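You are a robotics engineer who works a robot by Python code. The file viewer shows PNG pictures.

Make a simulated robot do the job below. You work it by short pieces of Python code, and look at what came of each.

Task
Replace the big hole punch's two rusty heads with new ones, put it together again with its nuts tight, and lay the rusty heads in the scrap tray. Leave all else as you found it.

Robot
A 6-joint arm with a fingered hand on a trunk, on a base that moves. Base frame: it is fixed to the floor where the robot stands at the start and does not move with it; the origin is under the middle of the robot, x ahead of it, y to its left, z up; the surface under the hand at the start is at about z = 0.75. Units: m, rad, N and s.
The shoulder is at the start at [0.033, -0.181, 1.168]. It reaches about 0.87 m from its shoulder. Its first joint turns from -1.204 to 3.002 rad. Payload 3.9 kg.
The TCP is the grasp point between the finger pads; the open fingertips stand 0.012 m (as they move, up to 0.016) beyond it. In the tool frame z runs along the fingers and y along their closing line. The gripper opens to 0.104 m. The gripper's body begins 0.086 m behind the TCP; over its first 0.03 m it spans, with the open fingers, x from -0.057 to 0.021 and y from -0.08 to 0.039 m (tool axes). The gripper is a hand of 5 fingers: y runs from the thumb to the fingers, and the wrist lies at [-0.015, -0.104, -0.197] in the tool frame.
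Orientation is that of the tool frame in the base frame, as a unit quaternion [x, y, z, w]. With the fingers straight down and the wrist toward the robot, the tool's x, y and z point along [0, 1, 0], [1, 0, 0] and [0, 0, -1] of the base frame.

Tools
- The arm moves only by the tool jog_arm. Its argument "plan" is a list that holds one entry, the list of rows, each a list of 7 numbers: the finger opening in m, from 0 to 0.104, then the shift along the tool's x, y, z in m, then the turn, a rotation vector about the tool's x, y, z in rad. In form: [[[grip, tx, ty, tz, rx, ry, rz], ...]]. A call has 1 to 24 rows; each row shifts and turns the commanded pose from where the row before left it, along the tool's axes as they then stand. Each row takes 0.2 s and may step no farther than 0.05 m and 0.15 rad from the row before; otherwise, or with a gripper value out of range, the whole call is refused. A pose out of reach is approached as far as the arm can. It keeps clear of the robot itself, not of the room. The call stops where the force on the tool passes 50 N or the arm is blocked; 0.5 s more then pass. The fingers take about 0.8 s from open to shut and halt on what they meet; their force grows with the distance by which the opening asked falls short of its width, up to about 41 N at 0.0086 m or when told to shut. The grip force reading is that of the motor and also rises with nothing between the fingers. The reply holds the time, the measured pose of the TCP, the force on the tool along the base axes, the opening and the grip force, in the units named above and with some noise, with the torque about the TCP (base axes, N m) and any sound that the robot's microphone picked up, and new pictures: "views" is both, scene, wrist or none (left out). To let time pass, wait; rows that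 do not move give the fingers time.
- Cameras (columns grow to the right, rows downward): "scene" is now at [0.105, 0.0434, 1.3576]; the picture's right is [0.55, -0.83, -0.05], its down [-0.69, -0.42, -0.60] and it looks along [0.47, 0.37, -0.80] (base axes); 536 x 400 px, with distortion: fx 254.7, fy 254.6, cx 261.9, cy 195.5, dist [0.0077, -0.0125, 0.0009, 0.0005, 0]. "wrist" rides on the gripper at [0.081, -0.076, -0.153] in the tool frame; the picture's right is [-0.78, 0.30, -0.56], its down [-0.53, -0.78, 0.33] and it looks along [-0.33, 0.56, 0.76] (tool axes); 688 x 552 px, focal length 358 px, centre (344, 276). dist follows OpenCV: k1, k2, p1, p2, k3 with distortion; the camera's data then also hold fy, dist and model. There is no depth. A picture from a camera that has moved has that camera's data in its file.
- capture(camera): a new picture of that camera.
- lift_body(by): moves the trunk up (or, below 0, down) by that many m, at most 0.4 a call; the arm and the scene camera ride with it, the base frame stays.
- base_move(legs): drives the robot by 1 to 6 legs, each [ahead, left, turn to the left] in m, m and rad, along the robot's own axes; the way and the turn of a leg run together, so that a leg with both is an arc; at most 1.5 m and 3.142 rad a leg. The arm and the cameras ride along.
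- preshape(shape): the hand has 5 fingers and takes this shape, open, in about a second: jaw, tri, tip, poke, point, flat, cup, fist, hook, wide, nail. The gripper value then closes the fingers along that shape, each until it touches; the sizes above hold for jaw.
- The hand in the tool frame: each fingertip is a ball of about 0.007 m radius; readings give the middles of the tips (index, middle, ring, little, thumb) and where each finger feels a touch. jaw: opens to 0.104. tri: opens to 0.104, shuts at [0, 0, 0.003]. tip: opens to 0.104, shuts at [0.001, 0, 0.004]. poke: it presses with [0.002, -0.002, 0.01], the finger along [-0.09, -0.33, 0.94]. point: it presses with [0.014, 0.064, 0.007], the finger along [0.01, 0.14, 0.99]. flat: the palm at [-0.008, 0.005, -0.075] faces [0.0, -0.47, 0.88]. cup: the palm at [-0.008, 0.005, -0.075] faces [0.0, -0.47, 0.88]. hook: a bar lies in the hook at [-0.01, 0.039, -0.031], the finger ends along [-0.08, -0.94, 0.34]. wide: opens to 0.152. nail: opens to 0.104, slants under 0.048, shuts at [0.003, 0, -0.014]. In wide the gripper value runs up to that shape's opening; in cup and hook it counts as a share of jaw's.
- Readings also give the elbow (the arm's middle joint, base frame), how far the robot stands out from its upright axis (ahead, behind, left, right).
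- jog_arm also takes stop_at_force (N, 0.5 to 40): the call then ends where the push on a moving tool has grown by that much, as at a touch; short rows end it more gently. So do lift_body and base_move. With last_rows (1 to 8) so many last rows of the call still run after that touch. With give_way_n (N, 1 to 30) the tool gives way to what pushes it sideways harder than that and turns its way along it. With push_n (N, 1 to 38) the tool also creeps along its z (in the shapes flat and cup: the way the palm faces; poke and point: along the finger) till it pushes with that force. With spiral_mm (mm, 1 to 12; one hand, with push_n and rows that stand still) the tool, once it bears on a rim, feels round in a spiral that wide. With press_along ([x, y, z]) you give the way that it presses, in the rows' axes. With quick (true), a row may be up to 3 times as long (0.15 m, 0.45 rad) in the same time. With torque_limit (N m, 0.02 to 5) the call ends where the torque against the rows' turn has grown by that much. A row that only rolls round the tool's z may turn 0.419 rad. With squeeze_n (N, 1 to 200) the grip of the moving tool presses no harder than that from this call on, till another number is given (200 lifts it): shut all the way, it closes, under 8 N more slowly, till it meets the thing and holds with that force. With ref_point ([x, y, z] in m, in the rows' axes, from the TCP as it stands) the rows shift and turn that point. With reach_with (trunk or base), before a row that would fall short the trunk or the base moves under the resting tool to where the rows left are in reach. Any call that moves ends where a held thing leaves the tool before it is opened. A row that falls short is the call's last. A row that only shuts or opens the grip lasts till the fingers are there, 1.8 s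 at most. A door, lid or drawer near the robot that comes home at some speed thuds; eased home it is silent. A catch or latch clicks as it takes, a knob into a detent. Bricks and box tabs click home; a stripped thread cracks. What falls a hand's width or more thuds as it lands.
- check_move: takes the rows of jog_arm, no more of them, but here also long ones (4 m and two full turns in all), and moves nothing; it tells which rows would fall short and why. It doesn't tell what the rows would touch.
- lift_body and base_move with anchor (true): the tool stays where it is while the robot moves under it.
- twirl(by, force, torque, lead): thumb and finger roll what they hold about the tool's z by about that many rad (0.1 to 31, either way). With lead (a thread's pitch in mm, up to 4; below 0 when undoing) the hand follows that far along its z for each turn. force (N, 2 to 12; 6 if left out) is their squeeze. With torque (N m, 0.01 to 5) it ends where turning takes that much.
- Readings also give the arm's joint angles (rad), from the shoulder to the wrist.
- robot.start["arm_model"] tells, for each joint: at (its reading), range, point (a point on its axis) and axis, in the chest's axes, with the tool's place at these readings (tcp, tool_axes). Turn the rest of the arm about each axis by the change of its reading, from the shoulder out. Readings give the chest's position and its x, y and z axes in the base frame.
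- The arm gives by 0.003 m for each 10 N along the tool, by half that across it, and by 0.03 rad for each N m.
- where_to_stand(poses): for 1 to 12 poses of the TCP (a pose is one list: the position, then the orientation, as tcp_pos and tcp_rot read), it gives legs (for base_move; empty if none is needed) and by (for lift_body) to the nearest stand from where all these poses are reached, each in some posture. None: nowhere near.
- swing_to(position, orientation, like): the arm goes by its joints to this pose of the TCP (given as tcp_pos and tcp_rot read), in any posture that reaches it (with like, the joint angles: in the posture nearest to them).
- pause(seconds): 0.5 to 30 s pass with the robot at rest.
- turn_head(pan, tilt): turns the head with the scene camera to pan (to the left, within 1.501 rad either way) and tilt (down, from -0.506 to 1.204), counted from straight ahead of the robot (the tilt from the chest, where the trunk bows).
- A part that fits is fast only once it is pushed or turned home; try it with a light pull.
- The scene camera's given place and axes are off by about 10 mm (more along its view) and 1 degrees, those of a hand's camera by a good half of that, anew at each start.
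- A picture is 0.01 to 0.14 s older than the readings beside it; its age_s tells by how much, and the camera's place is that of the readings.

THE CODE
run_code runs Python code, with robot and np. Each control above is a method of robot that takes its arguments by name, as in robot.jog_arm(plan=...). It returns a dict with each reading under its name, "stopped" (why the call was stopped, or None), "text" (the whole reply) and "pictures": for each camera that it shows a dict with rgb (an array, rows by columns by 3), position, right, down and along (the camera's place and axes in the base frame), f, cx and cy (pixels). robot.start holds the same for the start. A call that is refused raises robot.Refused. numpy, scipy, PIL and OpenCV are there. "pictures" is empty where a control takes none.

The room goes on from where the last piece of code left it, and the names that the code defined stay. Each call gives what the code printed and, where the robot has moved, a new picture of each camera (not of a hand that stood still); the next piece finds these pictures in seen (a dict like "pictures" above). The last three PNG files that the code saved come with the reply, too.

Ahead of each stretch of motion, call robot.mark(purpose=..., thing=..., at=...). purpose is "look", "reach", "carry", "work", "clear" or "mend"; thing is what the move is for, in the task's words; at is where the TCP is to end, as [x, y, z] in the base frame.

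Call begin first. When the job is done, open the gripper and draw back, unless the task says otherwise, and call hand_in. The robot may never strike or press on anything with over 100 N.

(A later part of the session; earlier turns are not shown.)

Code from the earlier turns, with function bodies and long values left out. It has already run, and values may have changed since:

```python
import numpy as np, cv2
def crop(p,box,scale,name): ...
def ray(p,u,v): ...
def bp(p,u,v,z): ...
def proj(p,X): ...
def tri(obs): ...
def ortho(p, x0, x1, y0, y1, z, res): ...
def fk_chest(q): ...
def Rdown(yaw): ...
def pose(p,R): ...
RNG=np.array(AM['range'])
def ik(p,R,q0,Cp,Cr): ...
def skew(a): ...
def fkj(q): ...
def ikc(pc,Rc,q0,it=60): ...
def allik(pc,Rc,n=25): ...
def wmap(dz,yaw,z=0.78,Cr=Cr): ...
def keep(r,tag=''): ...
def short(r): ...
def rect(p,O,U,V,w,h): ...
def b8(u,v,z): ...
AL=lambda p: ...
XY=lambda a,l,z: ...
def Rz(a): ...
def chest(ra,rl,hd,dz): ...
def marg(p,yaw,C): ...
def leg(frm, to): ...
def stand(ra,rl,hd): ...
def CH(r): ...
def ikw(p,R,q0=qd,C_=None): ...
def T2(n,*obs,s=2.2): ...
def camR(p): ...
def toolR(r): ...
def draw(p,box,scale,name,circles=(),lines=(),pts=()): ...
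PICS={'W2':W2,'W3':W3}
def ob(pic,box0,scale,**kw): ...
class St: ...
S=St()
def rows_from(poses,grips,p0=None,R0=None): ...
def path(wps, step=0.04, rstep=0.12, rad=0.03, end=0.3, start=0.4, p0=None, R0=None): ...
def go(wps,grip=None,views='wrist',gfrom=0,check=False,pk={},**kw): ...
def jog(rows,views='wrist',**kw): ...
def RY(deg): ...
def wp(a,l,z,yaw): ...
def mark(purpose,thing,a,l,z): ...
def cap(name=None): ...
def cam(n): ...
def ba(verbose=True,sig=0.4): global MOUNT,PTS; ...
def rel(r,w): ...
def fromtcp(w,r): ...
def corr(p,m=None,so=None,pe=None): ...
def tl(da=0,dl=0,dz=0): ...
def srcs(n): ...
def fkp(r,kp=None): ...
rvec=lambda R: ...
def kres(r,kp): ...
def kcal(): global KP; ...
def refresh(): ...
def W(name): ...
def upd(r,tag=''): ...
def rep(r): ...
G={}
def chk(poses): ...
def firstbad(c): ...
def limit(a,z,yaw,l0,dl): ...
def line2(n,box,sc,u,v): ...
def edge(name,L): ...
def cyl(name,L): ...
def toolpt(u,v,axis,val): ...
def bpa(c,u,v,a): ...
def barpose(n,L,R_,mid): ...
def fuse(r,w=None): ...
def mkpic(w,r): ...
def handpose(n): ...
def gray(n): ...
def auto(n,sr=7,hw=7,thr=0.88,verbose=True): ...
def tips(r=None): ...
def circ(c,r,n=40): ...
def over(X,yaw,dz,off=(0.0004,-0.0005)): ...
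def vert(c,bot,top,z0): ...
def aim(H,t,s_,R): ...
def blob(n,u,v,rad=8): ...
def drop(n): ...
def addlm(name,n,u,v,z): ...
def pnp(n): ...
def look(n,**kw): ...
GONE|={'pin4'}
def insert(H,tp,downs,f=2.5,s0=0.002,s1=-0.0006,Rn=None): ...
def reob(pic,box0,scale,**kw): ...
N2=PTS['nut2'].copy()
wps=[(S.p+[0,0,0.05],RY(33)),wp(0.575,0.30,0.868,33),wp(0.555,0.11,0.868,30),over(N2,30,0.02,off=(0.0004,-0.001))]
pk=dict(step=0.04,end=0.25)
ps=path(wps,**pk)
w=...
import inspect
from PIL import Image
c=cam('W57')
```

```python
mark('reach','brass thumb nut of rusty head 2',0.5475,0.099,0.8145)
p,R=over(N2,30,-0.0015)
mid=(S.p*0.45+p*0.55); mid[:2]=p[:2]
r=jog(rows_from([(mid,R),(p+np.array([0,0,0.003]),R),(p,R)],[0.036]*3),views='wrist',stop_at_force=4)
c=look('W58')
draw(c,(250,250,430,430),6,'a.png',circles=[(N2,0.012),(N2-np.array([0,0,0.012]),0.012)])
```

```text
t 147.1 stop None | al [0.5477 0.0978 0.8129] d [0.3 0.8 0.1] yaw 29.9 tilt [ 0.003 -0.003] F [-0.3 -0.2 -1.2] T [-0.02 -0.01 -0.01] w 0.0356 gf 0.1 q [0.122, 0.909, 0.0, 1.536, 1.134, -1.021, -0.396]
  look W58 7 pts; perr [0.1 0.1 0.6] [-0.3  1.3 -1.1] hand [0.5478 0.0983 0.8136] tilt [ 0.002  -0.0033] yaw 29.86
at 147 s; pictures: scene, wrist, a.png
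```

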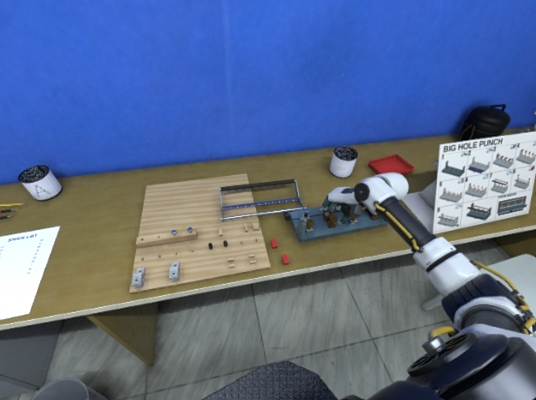

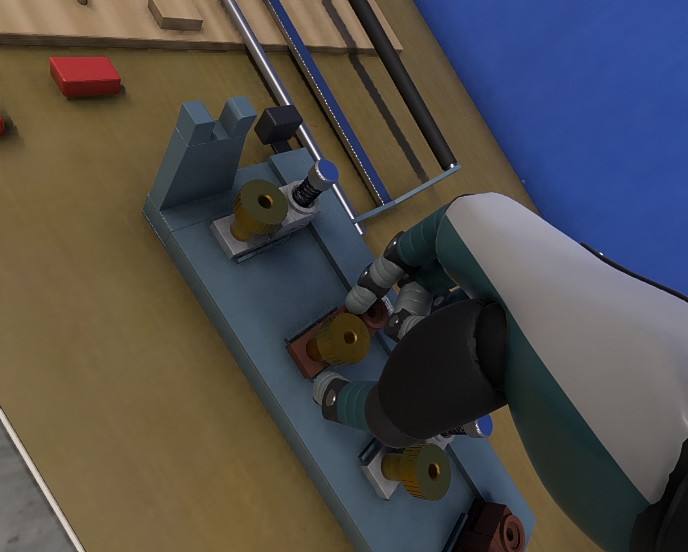

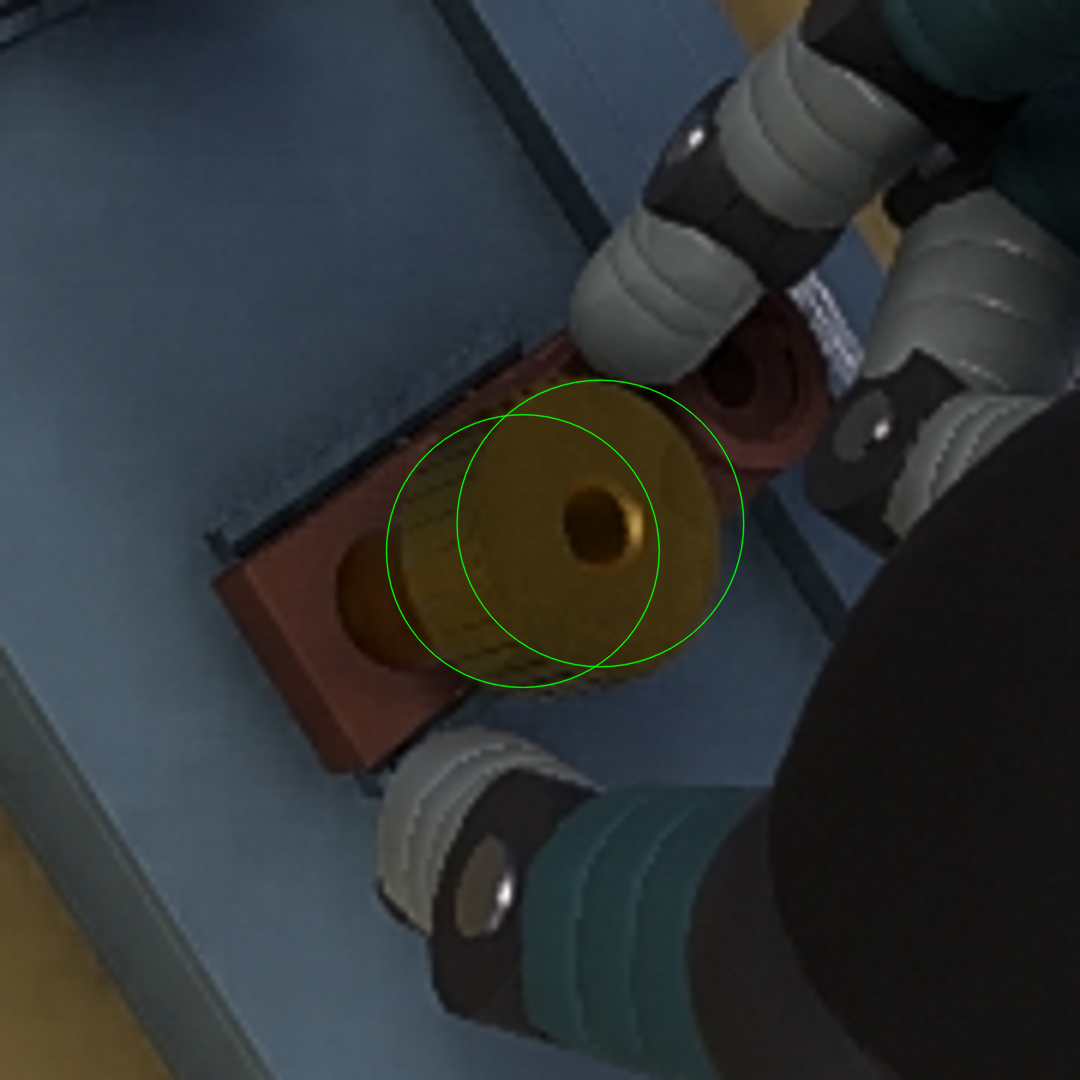

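```python
mark('work','brass thumb nut of rusty head 2',0.5475,0.099,0.816)
GONE|={'nut2'}
r=upd(robot.twirl(by=-6.28,force=10,lead=-1.5));rep(r)
print(r['text'])
S.grip=r['grip_width']
c=look('W59')
draw(c,(250,250,430,430),6,'a.png',pts=[N2])
```

```text
t 184.2 stop None | al [0.5475 0.099  0.8139] d [2.  0.5 1.2] yaw 30.0 tilt [0.004 0.004] F [ 0.3 -0.6 -0.5] T [-0.01  0.   -0.01] w 0.0284 gf 0.0 q [0.12, 0.913, 0.0, 1.538, 1.145, -1.018, -0.396]
   > mean force: [-0.13, 0.13, -0.41]
   > fingers rolled: -6.283
   > strokes: 3
clock: 184.2
tcp_pos: [0.5091, 0.2294, 0.8151]
tcp_rot: [0.391, 0.921, 0.003, 0.002]
force: [0.4, -0.5, -0.5]
mean force: [-0.13, 0.13, -0.41]
ft_torque: [-0.01, 0.0, -0.01]
grip_width: 0.0284
grip_force: 0.0
shape: tip
fingertips: [[0.0003, 0.0212, 0.0043], [-0.0091, -0.0037, -0.0476], [-0.0252, -0.0072, -0.0559], [-0.0365, -0.0089, -0.0618], [-0.0003, -0.0216, 0.0035]]
joint angles: [0.12, 0.913, 0.0, 1.538, 1.145, -1.018, -0.396]
elbow: [0.1297, 0.0972, 1.0296]
trunk travel left (down, up): [-0.334, 0.123]
robot x, y, heading: [-0.1269, 0.4655, 0.456]
stands out: [0.512, 0.308, 0.296, 0.583]
chest position: [-0.1412, 0.4516, 1.2288]
chest axes: [[0.8961, 0.4418, -0.0421], [-0.4421, 0.897, 0.004], [0.0395, 0.015, 0.9991]]
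head pan, tilt: [-0.449, 0.75]
fingers rolled: -6.283
strokes: 3
  look W59 6 pts; perr [-0.1  0.2  1. ] [-0.   0.5  0.2] hand [0.5483 0.0994 0.8157] tilt [0.0045 0.0029] yaw 30.00
at 184 s; pictures: scene, wrist, a.png
```

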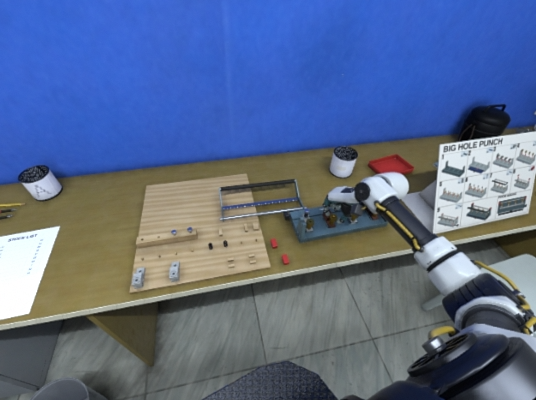

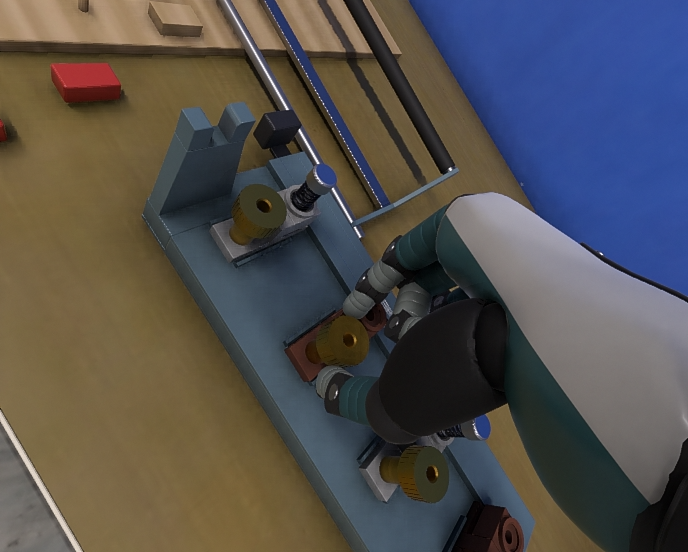

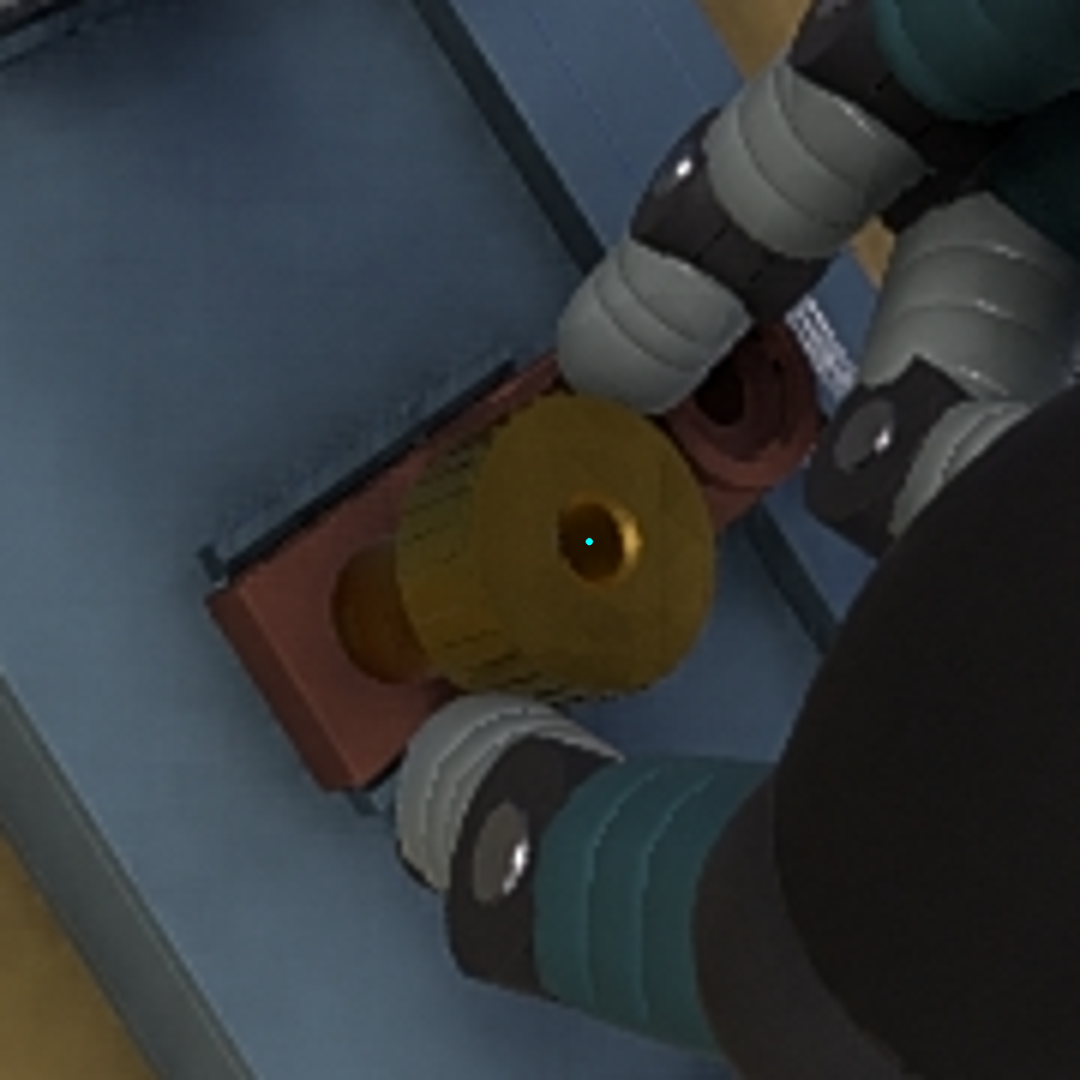

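```python
import cv2
def gray(c): return cv2.cvtColor(c['rgb'],cv2.COLOR_RGB2GRAY).astype(np.float32)
def track(c0,c1,u,v,hw=7,sr=8,up=8):
    g0=cv2.resize(gray(c0),None,fx=up,fy=up,interpolation=cv2.INTER_CUBIC);g1=cv2.resize(gray(c1),None,fx=up,fy=up,interpolation=cv2.INTER_CUBIC)
    U,V=int(round((u+.5)*up)),int(round((v+.5)*up))
    T=g0[V-hw*up:V+hw*up,U-hw*up:U+hw*up]; I=g1[V-(hw+sr)*up:V+(hw+sr)*up,U-(hw+sr)*up:U+(hw+sr)*up]
    m=cv2.matchTemplate(I,T,cv2.TM_CCOEFF_NORMED); _,mx,_,l=cv2.minMaxLoc(m)
    return (l[0]/up-sr,l[1]/up-sr,round(mx,3))
c0,c1=cam('W58'),cam('W59')
for nm,(u,v) in dict(hole=(350.3,337.3),tabcorner=(287,346),tabcorner2=(309,377),shank=(308,350),rail=(336,308),nut3=(432,471),nut1=(265,201)).items():
    print(nm,track(c0,c1,u,v))
print(proj(c1,N2)-proj(c0,N2), proj(c1,N2+np.array([0,0,0.001]))-proj(c1,N2))
print(proj(c1,PTS['nut3'])-proj(c0,PTS['nut3']),proj(c1,PTS['nut1'])-proj(c0,PTS['nut1']))
a=Image.fromarray(c0['rgb']).crop((280,305,380,385)).resize((900,720),Image.BICUBIC)
b=Image.fromarray(c1['rgb']).crop((279,308,379,388)).resize((900,720),Image.BICUBIC)
im=Image.new('RGB',(1800,720));im.paste(a,(0,0));im.paste(b,(900,0))
im=Image.fromarray(np.clip((np.array(im)/255.)**0.7*300,0,255).astype(np.uint8));im.save('a.png')
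```

```text
hole (-0.75, 2.5, 0.981)
tabcorner (-1.125, 3.125, 0.966)
tabcorner2 (-1.5, 2.875, 0.848)
shank (-0.5, 2.875, 0.972)
rail (-1.125, 2.75, 0.868)
nut3 (-1.75, 2.625, 0.968)
nut1 (-1.25, 4.25, 0.985)
[[-1.8397  3.0147]] [[ 1.1166 -0.4007]]
[[-1.8965  2.4156]] [[-1.3115  4.3891]]
at 184 s; pictures: a.png
```

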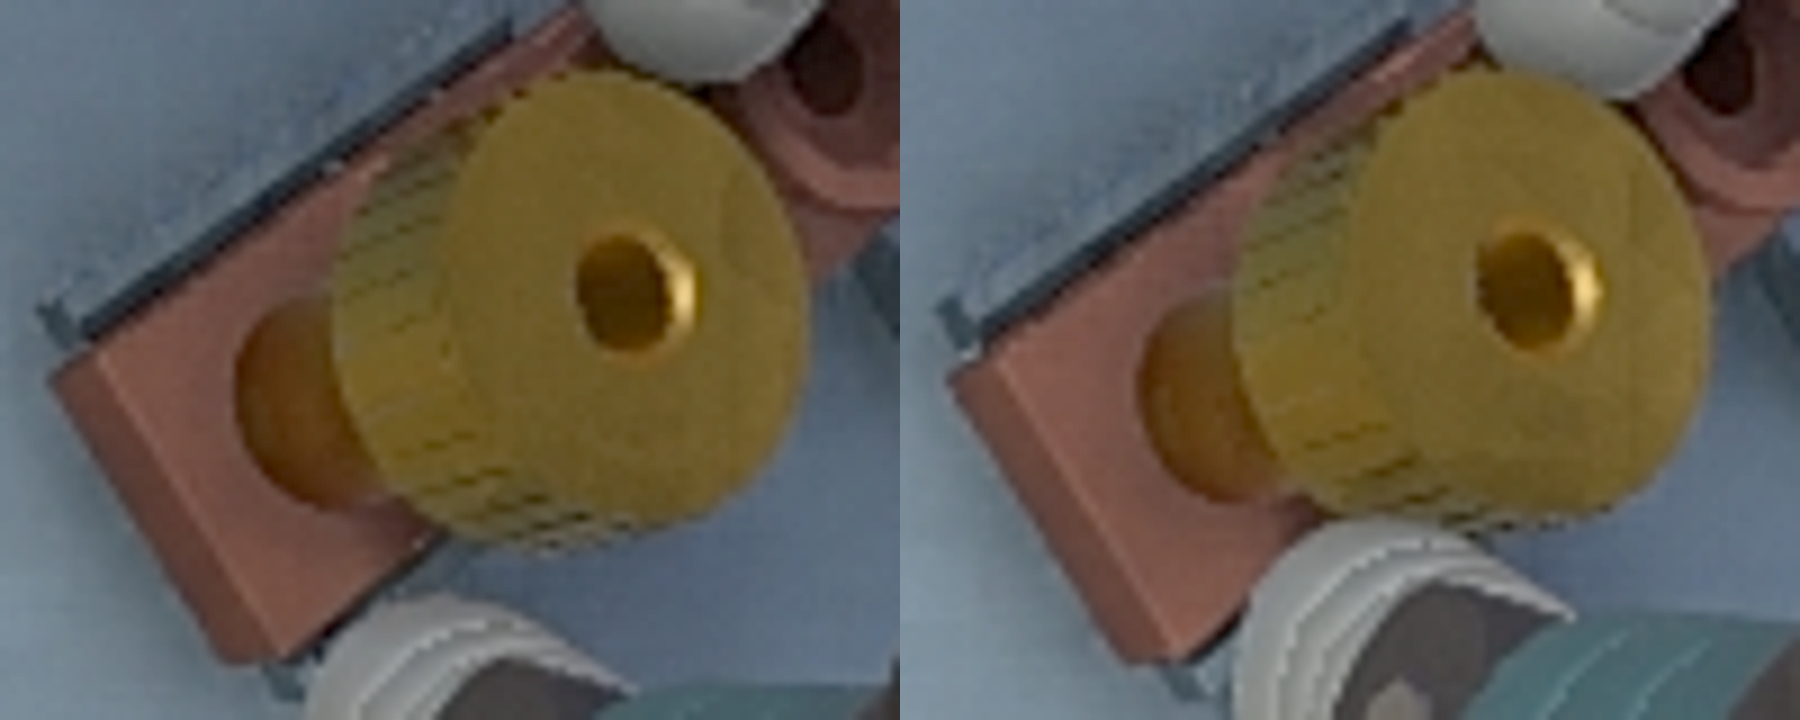

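```python
mark('work','brass thumb nut of rusty head 2',0.5475,0.099,0.820)
r=upd(robot.twirl(by=-31,force=7,lead=-1.0));rep(r)
print(r['text'])
S.grip=r['grip_width']
c=look('W60')
draw(c,(250,250,430,430),6,'a.png',pts=[N2])
```

```text
t 251.3 stop None | al [0.548  0.0979 0.8185] d [-0.7  1.5  0.5] yaw 69.6 tilt [0.004 0.017] F [-1.1  0.5  0.2] T [ 0.01 -0.01  0.  ] w 0.0278 gf 0.1 q [0.511, 0.81, 0.0, 1.103, 1.347, -1.529, -1.309]
   > mean force: [-0.01, 0.54, -0.17]
   > fingers rolled: -13.265
   > strokes: 5
clock: 251.3
tcp_pos: [0.507, 0.2288, 0.819]
tcp_rot: [0.055, 0.998, 0.007, 0.001]
force: [-1.2, 0.2, 0.2]
mean force: [-0.01, 0.54, -0.17]
ft_torque: [0.01, -0.01, 0.0]
grip_width: 0.0278
grip_force: 0.1
shape: tip
fingertips: [[0.0003, 0.0212, 0.0043], [-0.0078, -0.0037, -0.047], [-0.0252, -0.0072, -0.0559], [-0.036, -0.0085, -0.0617], [-0.0003, -0.0216, 0.0035]]
joint angles: [0.511, 0.81, 0.0, 1.103, 1.347, -1.529, -1.309]
elbow: [0.1925, 0.1543, 1.0383]
trunk travel left (down, up): [-0.334, 0.123]
robot x, y, heading: [-0.1269, 0.4655, 0.456]
stands out: [0.53, 0.308, 0.296, 0.648]
chest position: [-0.1407, 0.4518, 1.2288]
chest axes: [[0.8961, 0.4418, -0.0425], [-0.4421, 0.897, 0.004], [0.0399, 0.0152, 0.9991]]
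head pan, tilt: [-0.449, 0.75]
fingers rolled: -13.265
strokes: 5
Traceback (most recent call last):
  File "code85", line 5, in <module>
    c=look('W60')
  File "code66", line 10, in look
    w=W(n);auto(n,verbose=False,**kw);k=pnp(n)
           ~~~~^^^^^^^^^^^^^^^^^^^^^^
  File "code55", line 38, in auto
    T=cv2.remap(gray(pn),(uu-0.5+A[0,0]*gx+A[0,1]*gy).astype(np.float32),(vv-0.5+A[1,0]*gx+A[1,1]*gy).astype(np.float32),cv2.INTER_CUBIC)
                ~~~~^^^^
  File "code84", line 2, in gray
    def gray(c): return cv2.cvtColor(c['rgb'],cv2.COLOR_RGB2GRAY).astype(np.float32)
                                     ~^^^^^^^
TypeError: string indices must be integers, not 'str'
at 251 s; pictures: scene, wrist
```

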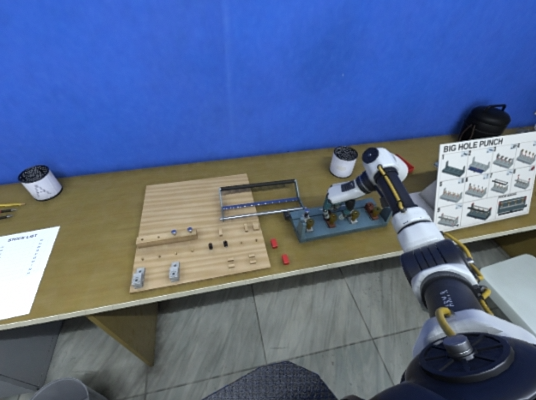

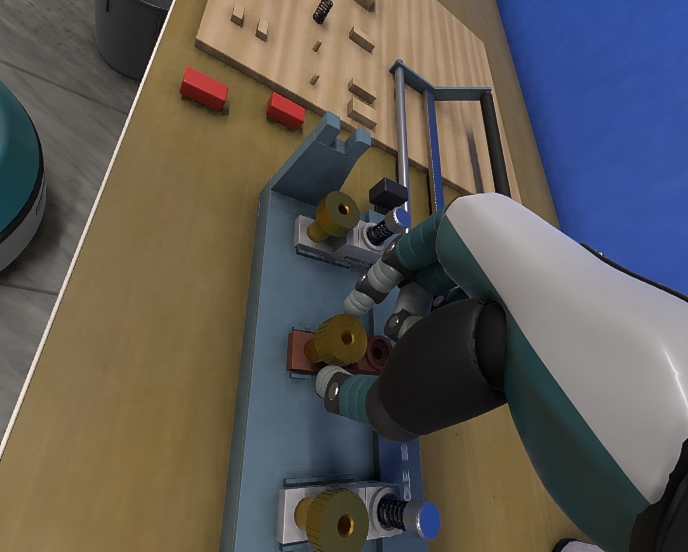

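```python
def gray(c):
    if isinstance(c,str): c=PICS[c]
    return cv2.cvtColor(c['rgb'],cv2.COLOR_RGB2GRAY).astype(np.float32)
print({k:v for k,v in r.items() if k not in('text','pictures')})
c=look('W60')
draw(c,(250,250,430,430),6,'a.png',pts=[N2,N2+np.array([0,0,0.003])])
```

```text
{'stopped': None, 'clock': 251.3, 'tcp_pos': [0.507, 0.2288, 0.819], 'tcp_rot': [0.055, 0.998, 0.007, 0.001], 'force': [-1.2, 0.2, 0.2], 'mean force': [-0.01, 0.54, -0.17], 'ft_torque': [0.01, -0.01, 0.0], 'grip_width': 0.0278, 'grip_force': 0.1, 'shape': 'tip', 'fingertips': [[0.0003, 0.0212, 0.0043], [-0.0078, -0.0037, -0.047], [-0.0252, -0.0072, -0.0559], [-0.036, -0.0085, -0.0617], [-0.0003, -0.0216, 0.0035]], 'joint angles': [0.511, 0.81, 0.0, 1.103, 1.347, -1.529, -1.309], 'elbow': [0.1925, 0.1543, 1.0383], 'trunk travel left (down, up)': [-0.334, 0.123], 'robot x, y, heading': [-0.1269, 0.4655, 0.456], 'stands out': [0.53, 0.308, 0.296, 0.648], 'chest position': [-0.1407, 0.4518, 1.2288], 'chest axes': [[0.8961, 0.4418, -0.0425], [-0.4421, 0.897, 0.004], [0.0399, 0.0152, 0.9991]], 'head pan, tilt': [-0.449, 0.75], 'fingers rolled': -13.265, 'strokes': 5}
auto W60 nothing
  look W60 0 pts; perr [0. 0. 0.] [0. 0. 0.] hand [0.5475 0.0984 0.8187] tilt [0.0049 0.0152] yaw 69.65
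at 251 s; pictures: a.png
```

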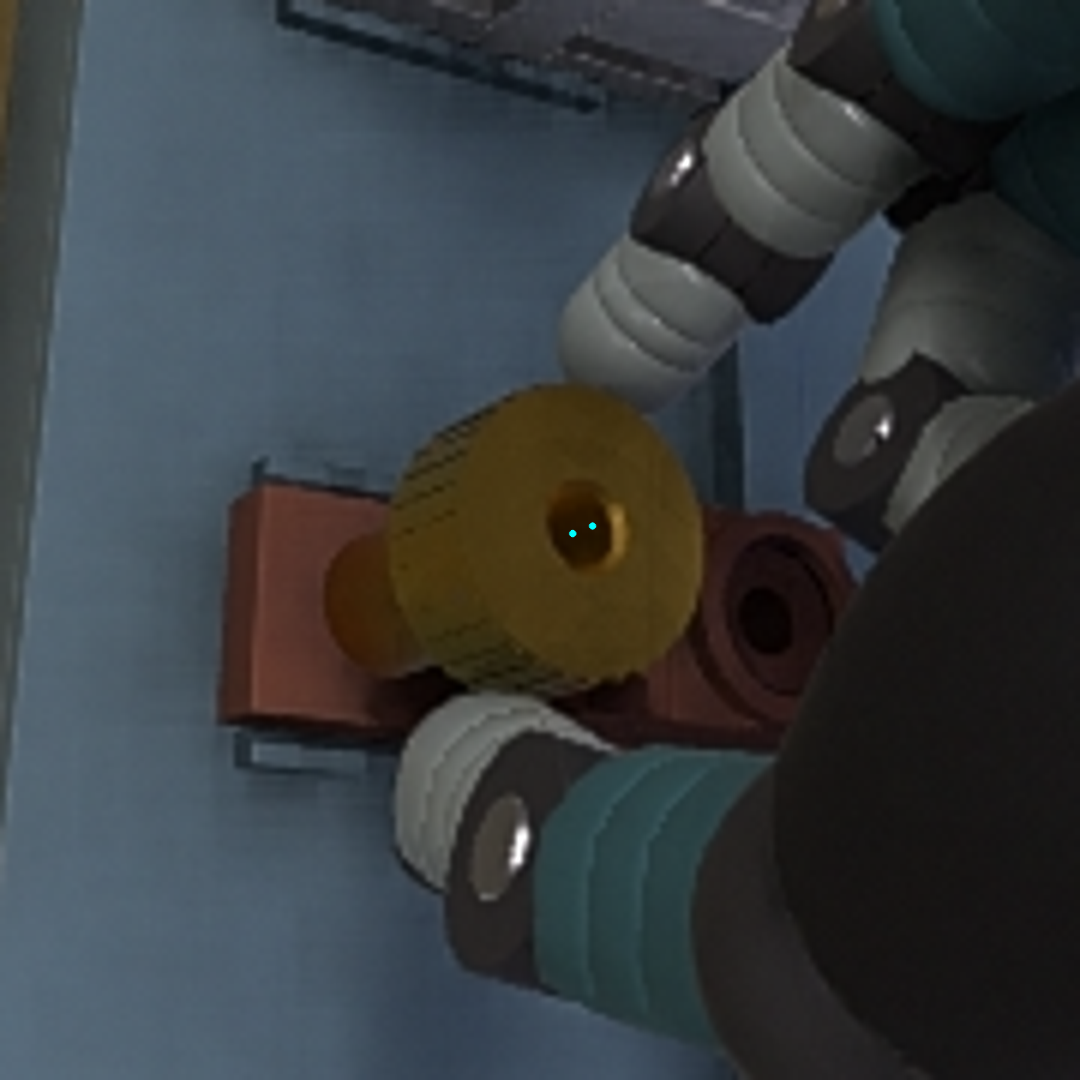

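```python
import dis,io
drop('W59');auto('W59')
drop('W60');auto('W60',sr=10,thr=0.8)
c=cam('W60')
pts=[v for k,v in PTS.items() if k not in GONE]
draw(c,(150,0,560,552),2.4,'a.png',pts=pts)
```

```text
auto W59 2 of 2 rms 0.14 perr [0.4 0.6 0.6] [0.1 0.3 0.3] hand [0.5489 0.0998 0.8153] tilt [0.0047 0.003 ] yaw 30.01
auto W60 2 of 4 rms 0.34 perr [ 0.1 -0.6  1. ] [-0.6 -1.9  3.3] hand [0.5476 0.0978 0.8198] tilt [0.0068 0.0146] yaw 69.84
at 251 s; pictures: a.png
```

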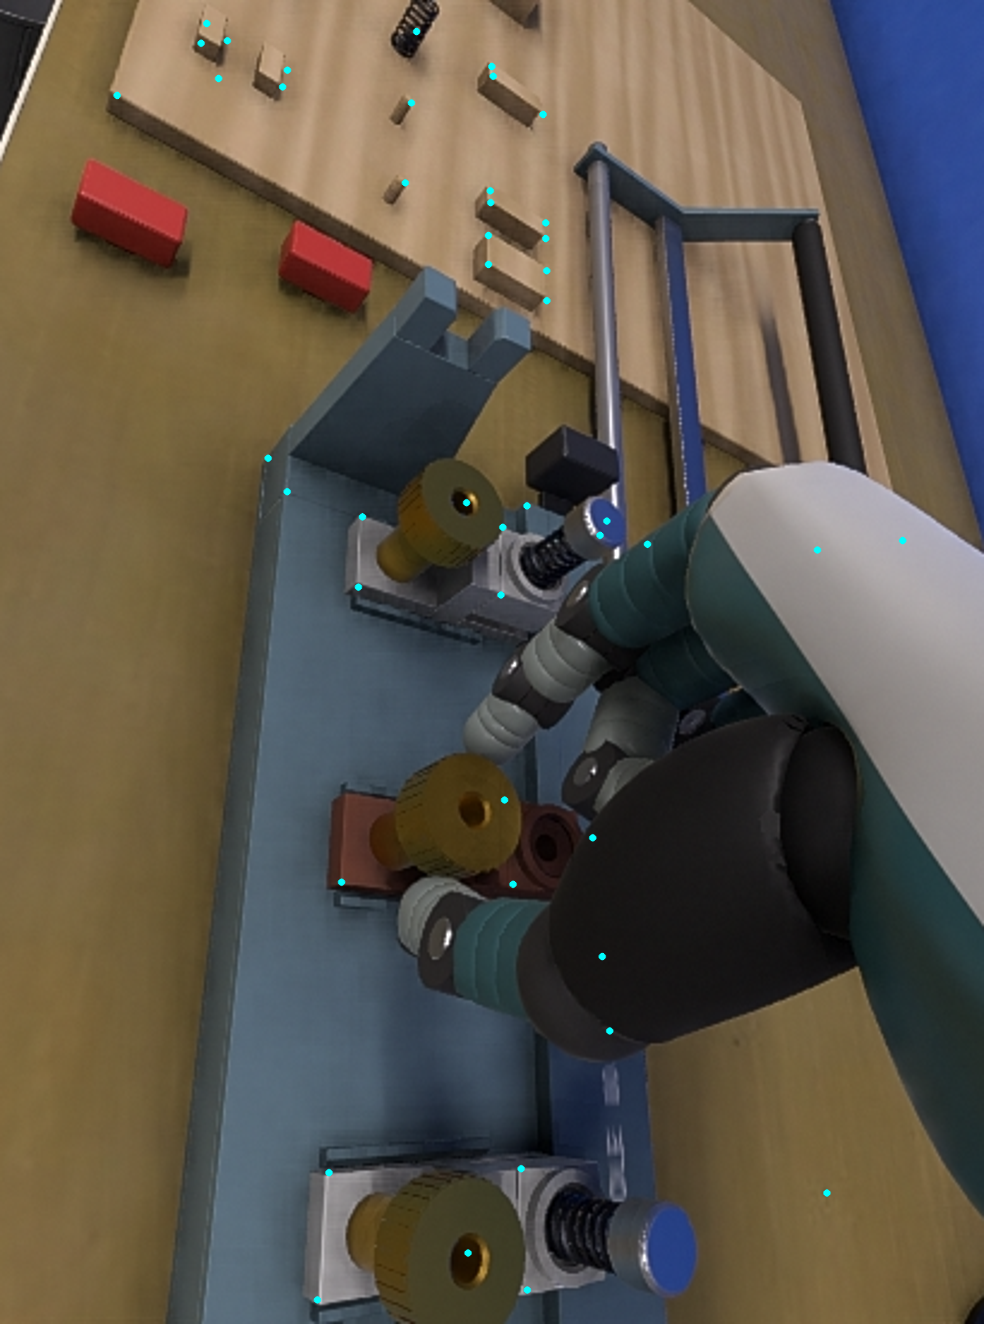

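```python
def mk(kind,s):
    def g(c):
        if isinstance(c,str): c=PICS[c]
        x=c['rgb'].astype(np.float32)
        if kind=='gray': x=cv2.cvtColor(x,cv2.COLOR_RGB2GRAY)
        if kind=='mean': x=x.mean(2)
        if s: x=cv2.GaussianBlur(x,(0,0),s)
        return x
    return g
for kind in ['gray','mean','rgb']:
    for s in [0,0.6,0.8,1.0]:
        gray=mk(kind,s)
        try:
            drop('W59');print(kind,s,end=' ');auto('W59')
        except Exception as e: print('ERR',e)
```

```text
gray 0 auto W59 2 of 2 rms 0.14 perr [0.4 0.6 0.6] [0.1 0.3 0.3] hand [0.5489 0.0998 0.8153] tilt [0.0047 0.003 ] yaw 30.01
gray 0.6 auto W59 6 of 6 rms 0.38 perr [-0.1  0.2  0.9] [-0.   0.5  0.2] hand [0.5483 0.0994 0.8156] tilt [0.0045 0.0029] yaw 30.00
gray 0.8 auto W59 7 of 7 rms 0.41 perr [-0.1  0.2  1. ] [-0.3  0.6  0.2] hand [0.5483 0.0993 0.8157] tilt [0.0044 0.0026] yaw 30.00
gray 1.0 auto W59 7 of 7 rms 0.42 perr [-0.   0.2  1.2] [-0.2  1.2  0.1] hand [0.5484 0.0993 0.8159] tilt [0.0038 0.0027] yaw 30.00
mean 0 auto W59 2 of 2 rms 0.14 perr [0.4 0.6 0.6] [0.1 0.3 0.2] hand [0.5489 0.0998 0.8153] tilt [0.0047 0.003 ] yaw 30.01
mean 0.6 auto W59 6 of 6 rms 0.40 perr [-0.1  0.2  0.9] [0.  0.4 0.2] hand [0.5483 0.0993 0.8156] tilt [0.0046 0.0029] yaw 30.00
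mean 0.8 auto W59 6 of 6 rms 0.40 perr [-0.1  0.2  1. ] [-0.3  0.5  0.1] hand [0.5483 0.0994 0.8157] tilt [0.0046 0.0026] yaw 30.00
mean 1.0 auto W59 6 of 6 rms 0.46 perr [-0.1  0.2  1.1] [-0.7  0.6  0.1] hand [0.5483 0.0994 0.8158] tilt [0.0044 0.0022] yaw 30.00
rgb 0 auto W59 3 of 3 rms 0.25 perr [0.2 0.6 0.8] [-0.1  0.2 -0.3] hand [0.5487 0.0997 0.8155] tilt [0.0049 0.0028] yaw 29.98
rgb 0.6 auto W59 7 of 7 rms 0.39 perr [-0.1  0.2  0.9] [-0.   0.2  0. ] hand [0.5483 0.0993 0.8156] tilt [0.0048 0.0029] yaw 30.00
rgb 0.8 auto W59 7 of 7 rms 0.40 perr [-0.1  0.2  1. ] [-0.4  0.3  0.1] hand [0.5483 0.0994 0.8157] tilt [0.0047 0.0025] yaw 30.00
rgb 1.0 auto W59 6 of 6 rms 0.48 perr [-0.1  0.2  1.1] [-0.7  0.6  0.1] hand [0.5483 0.0994 0.8158] tilt [0.0044 0.0023] yaw 30.00
at 251 s; pictures: none, as the robot has not moved
```

```python
gray=mk('gray',0.7)
drop('W59');auto('W59');drop('W60');auto('W60')
r=upd(robot.twirl(by=-31,force=7,lead=-1.0));rep(r)
print({k:v for k,v in r.items() if k in('stopped','fingers rolled','strokes','grip_force')})
print(r['text'][-400:])
S.grip=r['grip_width']
c=look('W61')
draw(c,(250,250,430,430),6,'a.png',pts=[N2,N2+np.array([0,0,0.005])])
```

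```text
auto W59 6 of 6 rms 0.35 perr [-0.2  0.2  1. ] [-0.2  0.6  0.2] hand [0.5483 0.0994 0.8157] tilt [0.0044 0.0028] yaw 30.01
auto W60 2 of 2 rms 0.30 perr [0.4 0.2 1.2] [-0.4 -1.3  0.3] hand [0.5479 0.0986 0.82  ] tilt [0.0062 0.0149] yaw 69.67
t 319.9 stop None | al [0.5526 0.1117 0.8225] d [ 0.2  0.2 -0.1] yaw -20.1 tilt [0.012 0.035] F [ 0.5  0.2 -0.4] T [-0.01 -0.01 -0.02] w 0.0307 gf 0.1 q [0.105, 0.675, 0.0, 1.702, 0.309, -1.203, 0.7]
   > mean force: [-0.67, 0.51, 0.34]
   > fingers rolled: -7.854
   > strokes: 6
{'stopped': None, 'grip_force': 0.1, 'fingers rolled': -7.854, 'strokes': 6}
.675, 0.0, 1.702, 0.309, -1.203, 0.7]
elbow: [0.1063, 0.1455, 0.9758]
trunk travel left (down, up): [-0.334, 0.123]
robot x, y, heading: [-0.1269, 0.4655, 0.456]
stands out: [0.517, 0.308, 0.296, 0.548]
chest position: [-0.1415, 0.452, 1.2288]
chest axes: [[0.8961, 0.4418, -0.0421], [-0.4421, 0.897, 0.0036], [0.0393, 0.0154, 0.9991]]
head pan, tilt: [-0.449, 0.75]
fingers rolled: -7.854
strokes: 6
  look W61 5 pts; perr [ 0.1 -0.  -0.6] [-0.2  0.5  1.8] hand [0.5525 0.112  0.8221] tilt [0.0118 0.0343] yaw -20.07
at 320 s; pictures: scene, wrist, a.png
```

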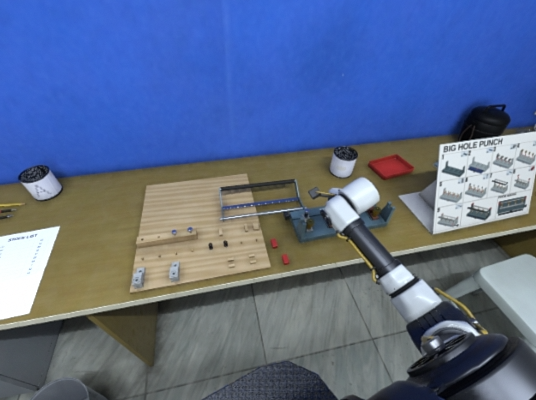

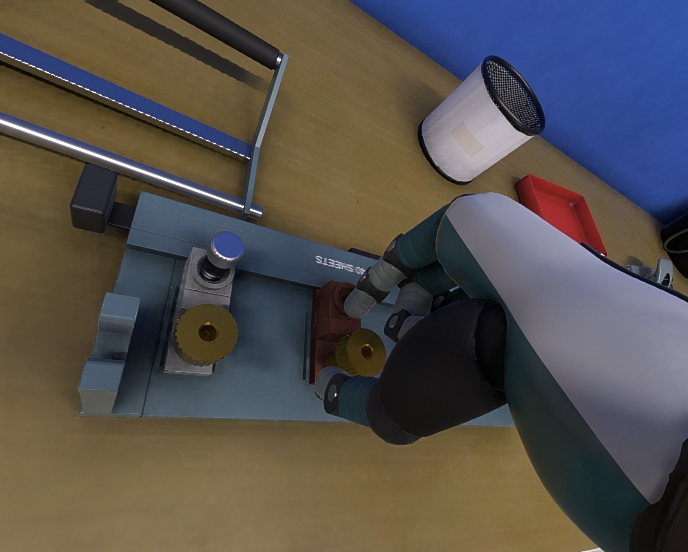

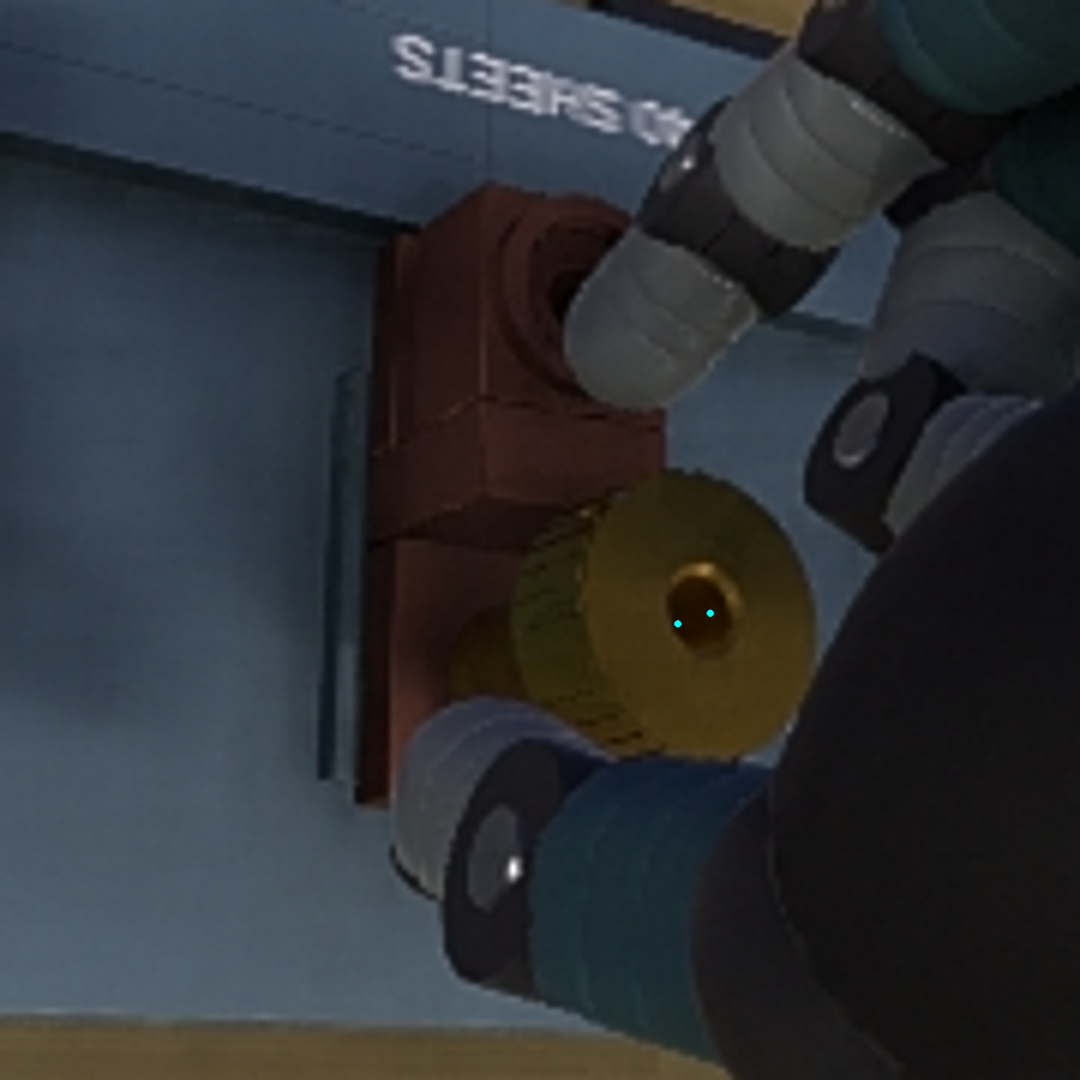

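```python
print(RNG)
print(S.r['text'])
Nn=N2+np.array([0,0,0.0043])
poses=[over(Nn,y,-0.0015) for y in [-20,-40,-60,-80,-100,-80,-60,-40,-20,0,20,40,60,70]]
print(chk(poses))
C=CH(S.r)
for y in [-110,-90,-60,-30,0,30,60,70]:
    p,R=over(Nn,y,-0.0015)
    print(y,ikw(p,R))
```

```text
[[-1.1519  2.9671]
 [-0.4014  2.5656]
 [ 0.      0.    ]
 [ 0.0349  2.5133]
 [-2.8623  2.8623]
 [-2.0071  2.0071]
 [-3.002   3.002 ]]
clock: 319.9
tcp_pos: [0.5093, 0.2423, 0.8224]
tcp_rot: [0.744, 0.667, 0.013, -0.012]
force: [0.4, 0.3, -0.4]
mean force: [-0.67, 0.51, 0.34]
ft_torque: [-0.01, -0.01, -0.02]
grip_width: 0.0307
grip_force: 0.1
shape: tip
fingertips: [[0.0, 0.0222, 0.0044], [-0.0078, -0.0037, -0.047], [-0.0252, -0.0069, -0.0551], [-0.036, -0.0085, -0.0617], [-0.0006, -0.0223, 0.0034]]
joint angles: [0.105, 0.675, 0.0, 1.702, 0.309, -1.203, 0.7]
elbow: [0.1063, 0.1455, 0.9758]
trunk travel left (down, up): [-0.334, 0.123]
robot x, y, heading: [-0.1269, 0.4655, 0.456]
stands out: [0.517, 0.308, 0.296, 0.548]
chest position: [-0.1415, 0.452, 1.2288]
chest axes: [[0.8961, 0.4418, -0.0421], [-0.4421, 0.897, 0.0036], [0.0393, 0.0154, 0.9991]]
head pan, tilt: [-0.449, 0.75]
fingers rolled: -7.854
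strokes: 6
{'stopped': None, 'text': 'every row is in reach\nfingertips at the last pose, as now bent (base frame): [[0.509, 0.251, 0.815], [0.514, 0.224, 0.866], [0.531, 0.219, 0.874], [0.542, 0.217, 0.881], [0.505, 0.206, 0.816]]', 'every row is in reach': '', 'fingertips at the last pose, as now bent (base frame)': [[0.509, 0.251, 0.815], [0.514, 0.224, 0.866], [0.531, 0.219, 0.874], [0.542, 0.217, 0.881], [0.505, 0.206, 0.816]], 'pictures': {}}
-110 (array([ 0.6326,  0.3288,  0.    ,  1.0354, -0.3474, -1.8701,  1.846 ]), np.float64(1.9878036547704165e-06))
-90 (array([ 0.4902,  0.3541,  0.    ,  1.2536, -0.3326, -1.7527,  1.5625]), np.float64(2.1499203833367508e-05))
-60 (array([ 0.2991,  0.45  ,  0.    ,  1.5065, -0.1602, -1.5337,  1.181 ]), np.float64(7.655607181393974e-05))
-30 (array([ 0.1384,  0.6232,  0.    ,  1.6507,  0.1693, -1.2753,  0.8162]), np.float64(5.598808490429494e-07))
0 (array([ 0.0518,  0.8171,  0.    ,  1.662 ,  0.6245, -1.0259,  0.3282]), np.float64(5.239387024909638e-06))
30 (array([ 0.1385,  0.9097,  0.    ,  1.5204,  1.1492, -1.0346, -0.4095]), np.float64(3.930420249757683e-07))
60 (array([ 0.4174,  0.8379,  0.    ,  1.2079,  1.3473, -1.3989, -1.1175]), np.float64(4.6341197487324365e-06))
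70 (array([ 0.5377,  0.7926,  0.    ,  1.0693,  1.3122, -1.5432, -1.3299]), np.float64(6.158581526387205e-05))
at 320 s; pictures: scene, wrist
```

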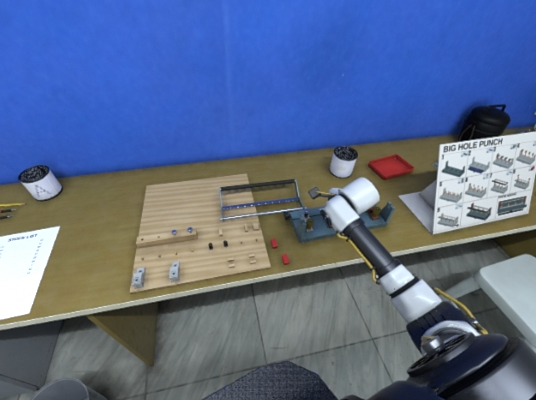

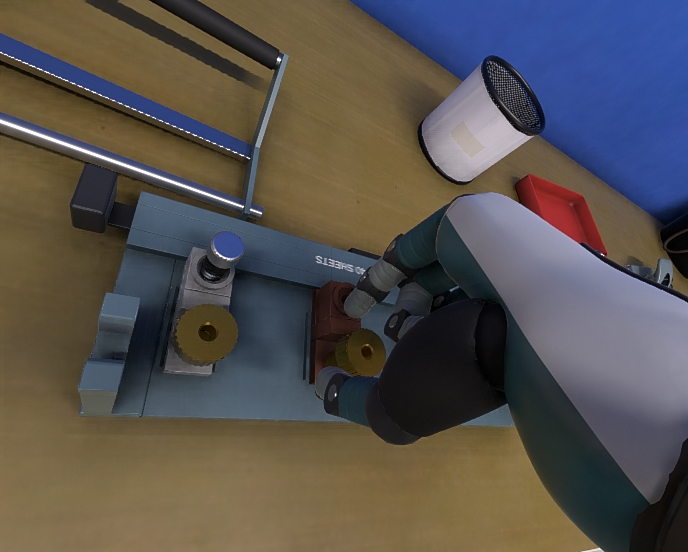

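```python
mark('mend','brass thumb nut of rusty head 2',0.5475,0.099,0.8188)
p,R=over(Nn,-20,-0.0005)
poses=[((S.p+p)/2,over(Nn,-21,0)[1]),over(Nn,-24,-0.0005),over(Nn,-30,-0.0008)]+[over(Nn,y,-0.0012) for y in [-38,-47,-56,-65,-73,-78,-80]]
try:
    r=jog(rows_from(poses,[0.038]*len(poses)),views='none')
except robot.Refused as e: print(e)
c=look('W62')
draw(c,(250,250,430,430),6,'a.png',pts=[N2,Nn])
print(AL(S.p),AL(over(Nn,-80,-0.0015)[0]))
```

```text
t 323.1 stop None | al [0.5486 0.0957 0.8201] d [-1.9  3.6 -1.9] yaw -80.0 tilt [ 0.001 -0.003] F [-0.2 -0.3  0.1] T [-0.03  0.03  0.03] w 0.0379 gf 0.1 q [0.412, 0.379, 0.0, 1.372, -0.298, -1.695, 1.433]
  look W62 5 pts; perr [-0.7  0.2 -0.4] [0.1 0.5 0.7] hand [0.547  0.0977 0.819 ] tilt [ 0.0022 -0.0014] yaw -79.99
[0.547  0.0977 0.819 ] [0.5472 0.0985 0.8188]
at 323 s; pictures: scene, wrist, a.png
```

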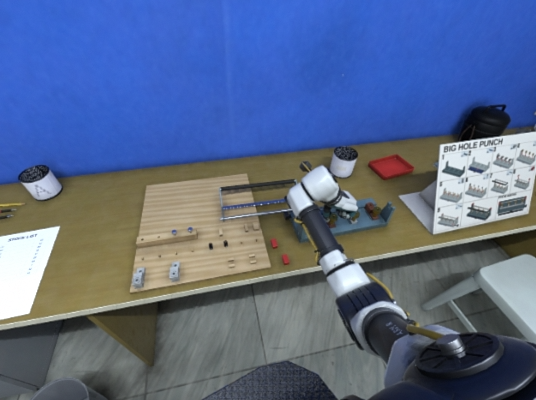

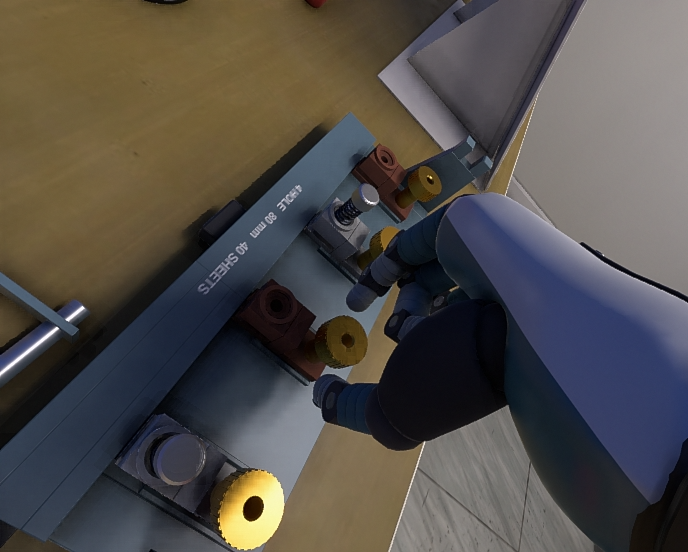

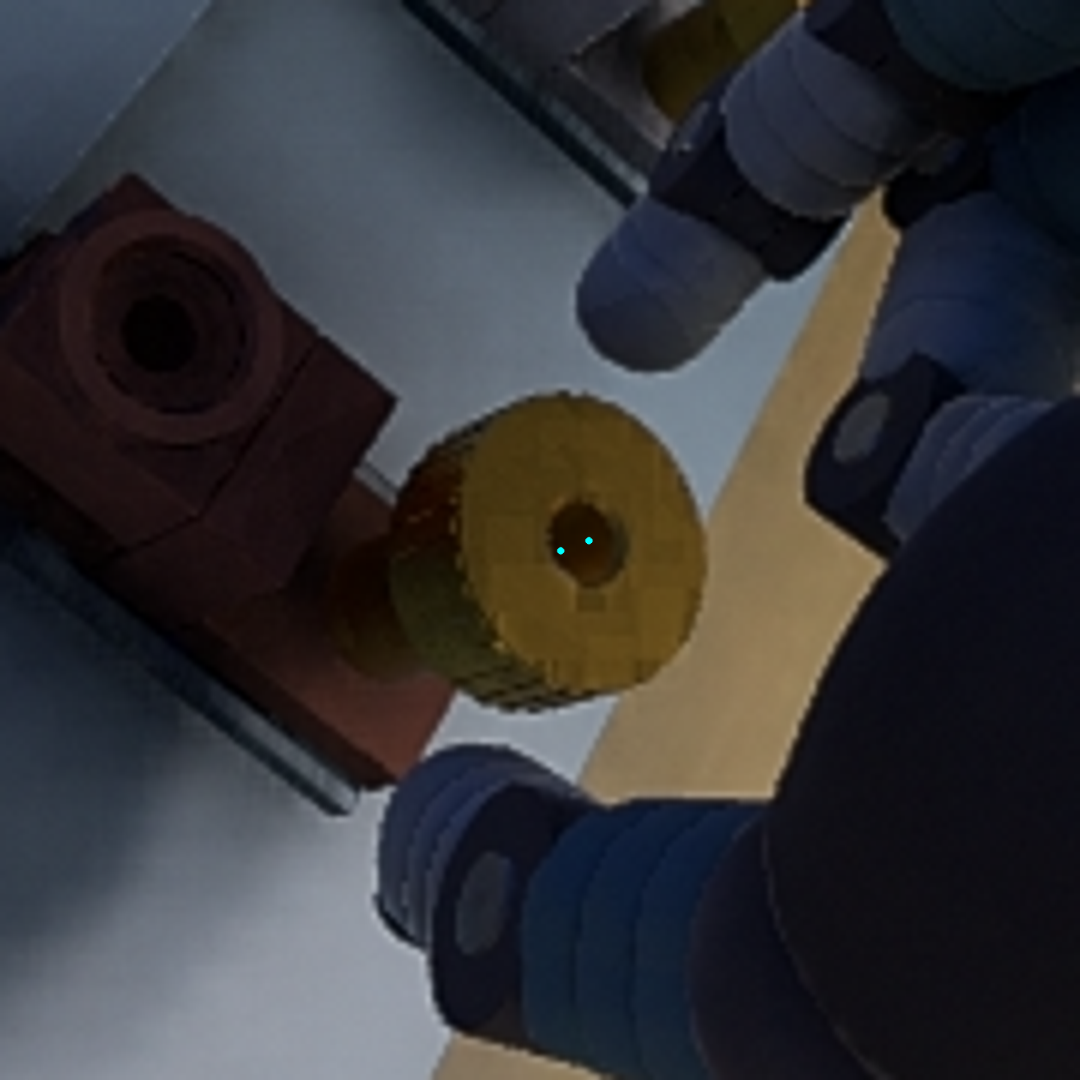

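```python
def ease(y0,y1,mx=8.4):
    n=int(np.ceil(abs(y1-y0)/mx))+2
    w=np.ones(n);w[0]=0.45;w[-1]=0.3;w[-2]=0.65
    if n>3: w[1]=0.85
    return y0+(y1-y0)*np.cumsum(w)/w.sum()
mark('work','brass thumb nut of rusty head 2',0.5475,0.099,0.820)
p,R=over(Nn,-80,-0.0015)
r=jog(rows_from([(p,R)],[0.030])+[[0,0,0,0,0,0,0]],views='none',squeeze_n=8)
ys=ease(-80,60)
poses=[over(Nn,y,-0.0015+0.001*(y+80)/360) for y in ys]
r=jog(rows_from(poses,[0]*len(poses)),views='none',stop_at_force=14)
Nn=Nn+np.array([0,0,0.001*140/360])
c=look('W63')
draw(c,(250,250,430,430),6,'a.png',pts=[N2,Nn])
```

```text
t 324.4 stop None | al [0.5489 0.0966 0.8204] d [-2.6  3.  -2.5] yaw -80.0 tilt [ 0.002 -0.002] F [-0.4 -0.4 -0.4] T [-0.04 -0.02  0.  ] w 0.0213 gf 8.6 q [0.412, 0.377, 0.0, 1.374, -0.3, -1.695, 1.433]
   > touch: [[-0.0002, 0.011, 0.0043], -, -, -, [0.001, -0.0117, 0.0028]]
t 328.8 stop None | al [0.5434 0.1029 0.8181] d [0.8 0.7 0. ] yaw 60.1 tilt [-0.005  0.011] F [-4.2  2.9  0.9] T [ 0.01  0.04 -0.1 ] w 0.0195 gf 7.8 q [0.384, 0.852, 0.0, 1.253, 1.37, -1.388, -1.089]
   > touch: [[0.0002, 0.0097, 0.0032], -, -, -, [0.0001, -0.0122, 0.0035]]
  look W63 6 pts; perr [0.3 0.1 0.2] [-3.   1.4  2.9] hand [0.5441 0.1035 0.8182] tilt [-0.0057  0.0084] yaw 60.24
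at 329 s; pictures: scene, wrist, a.png
```

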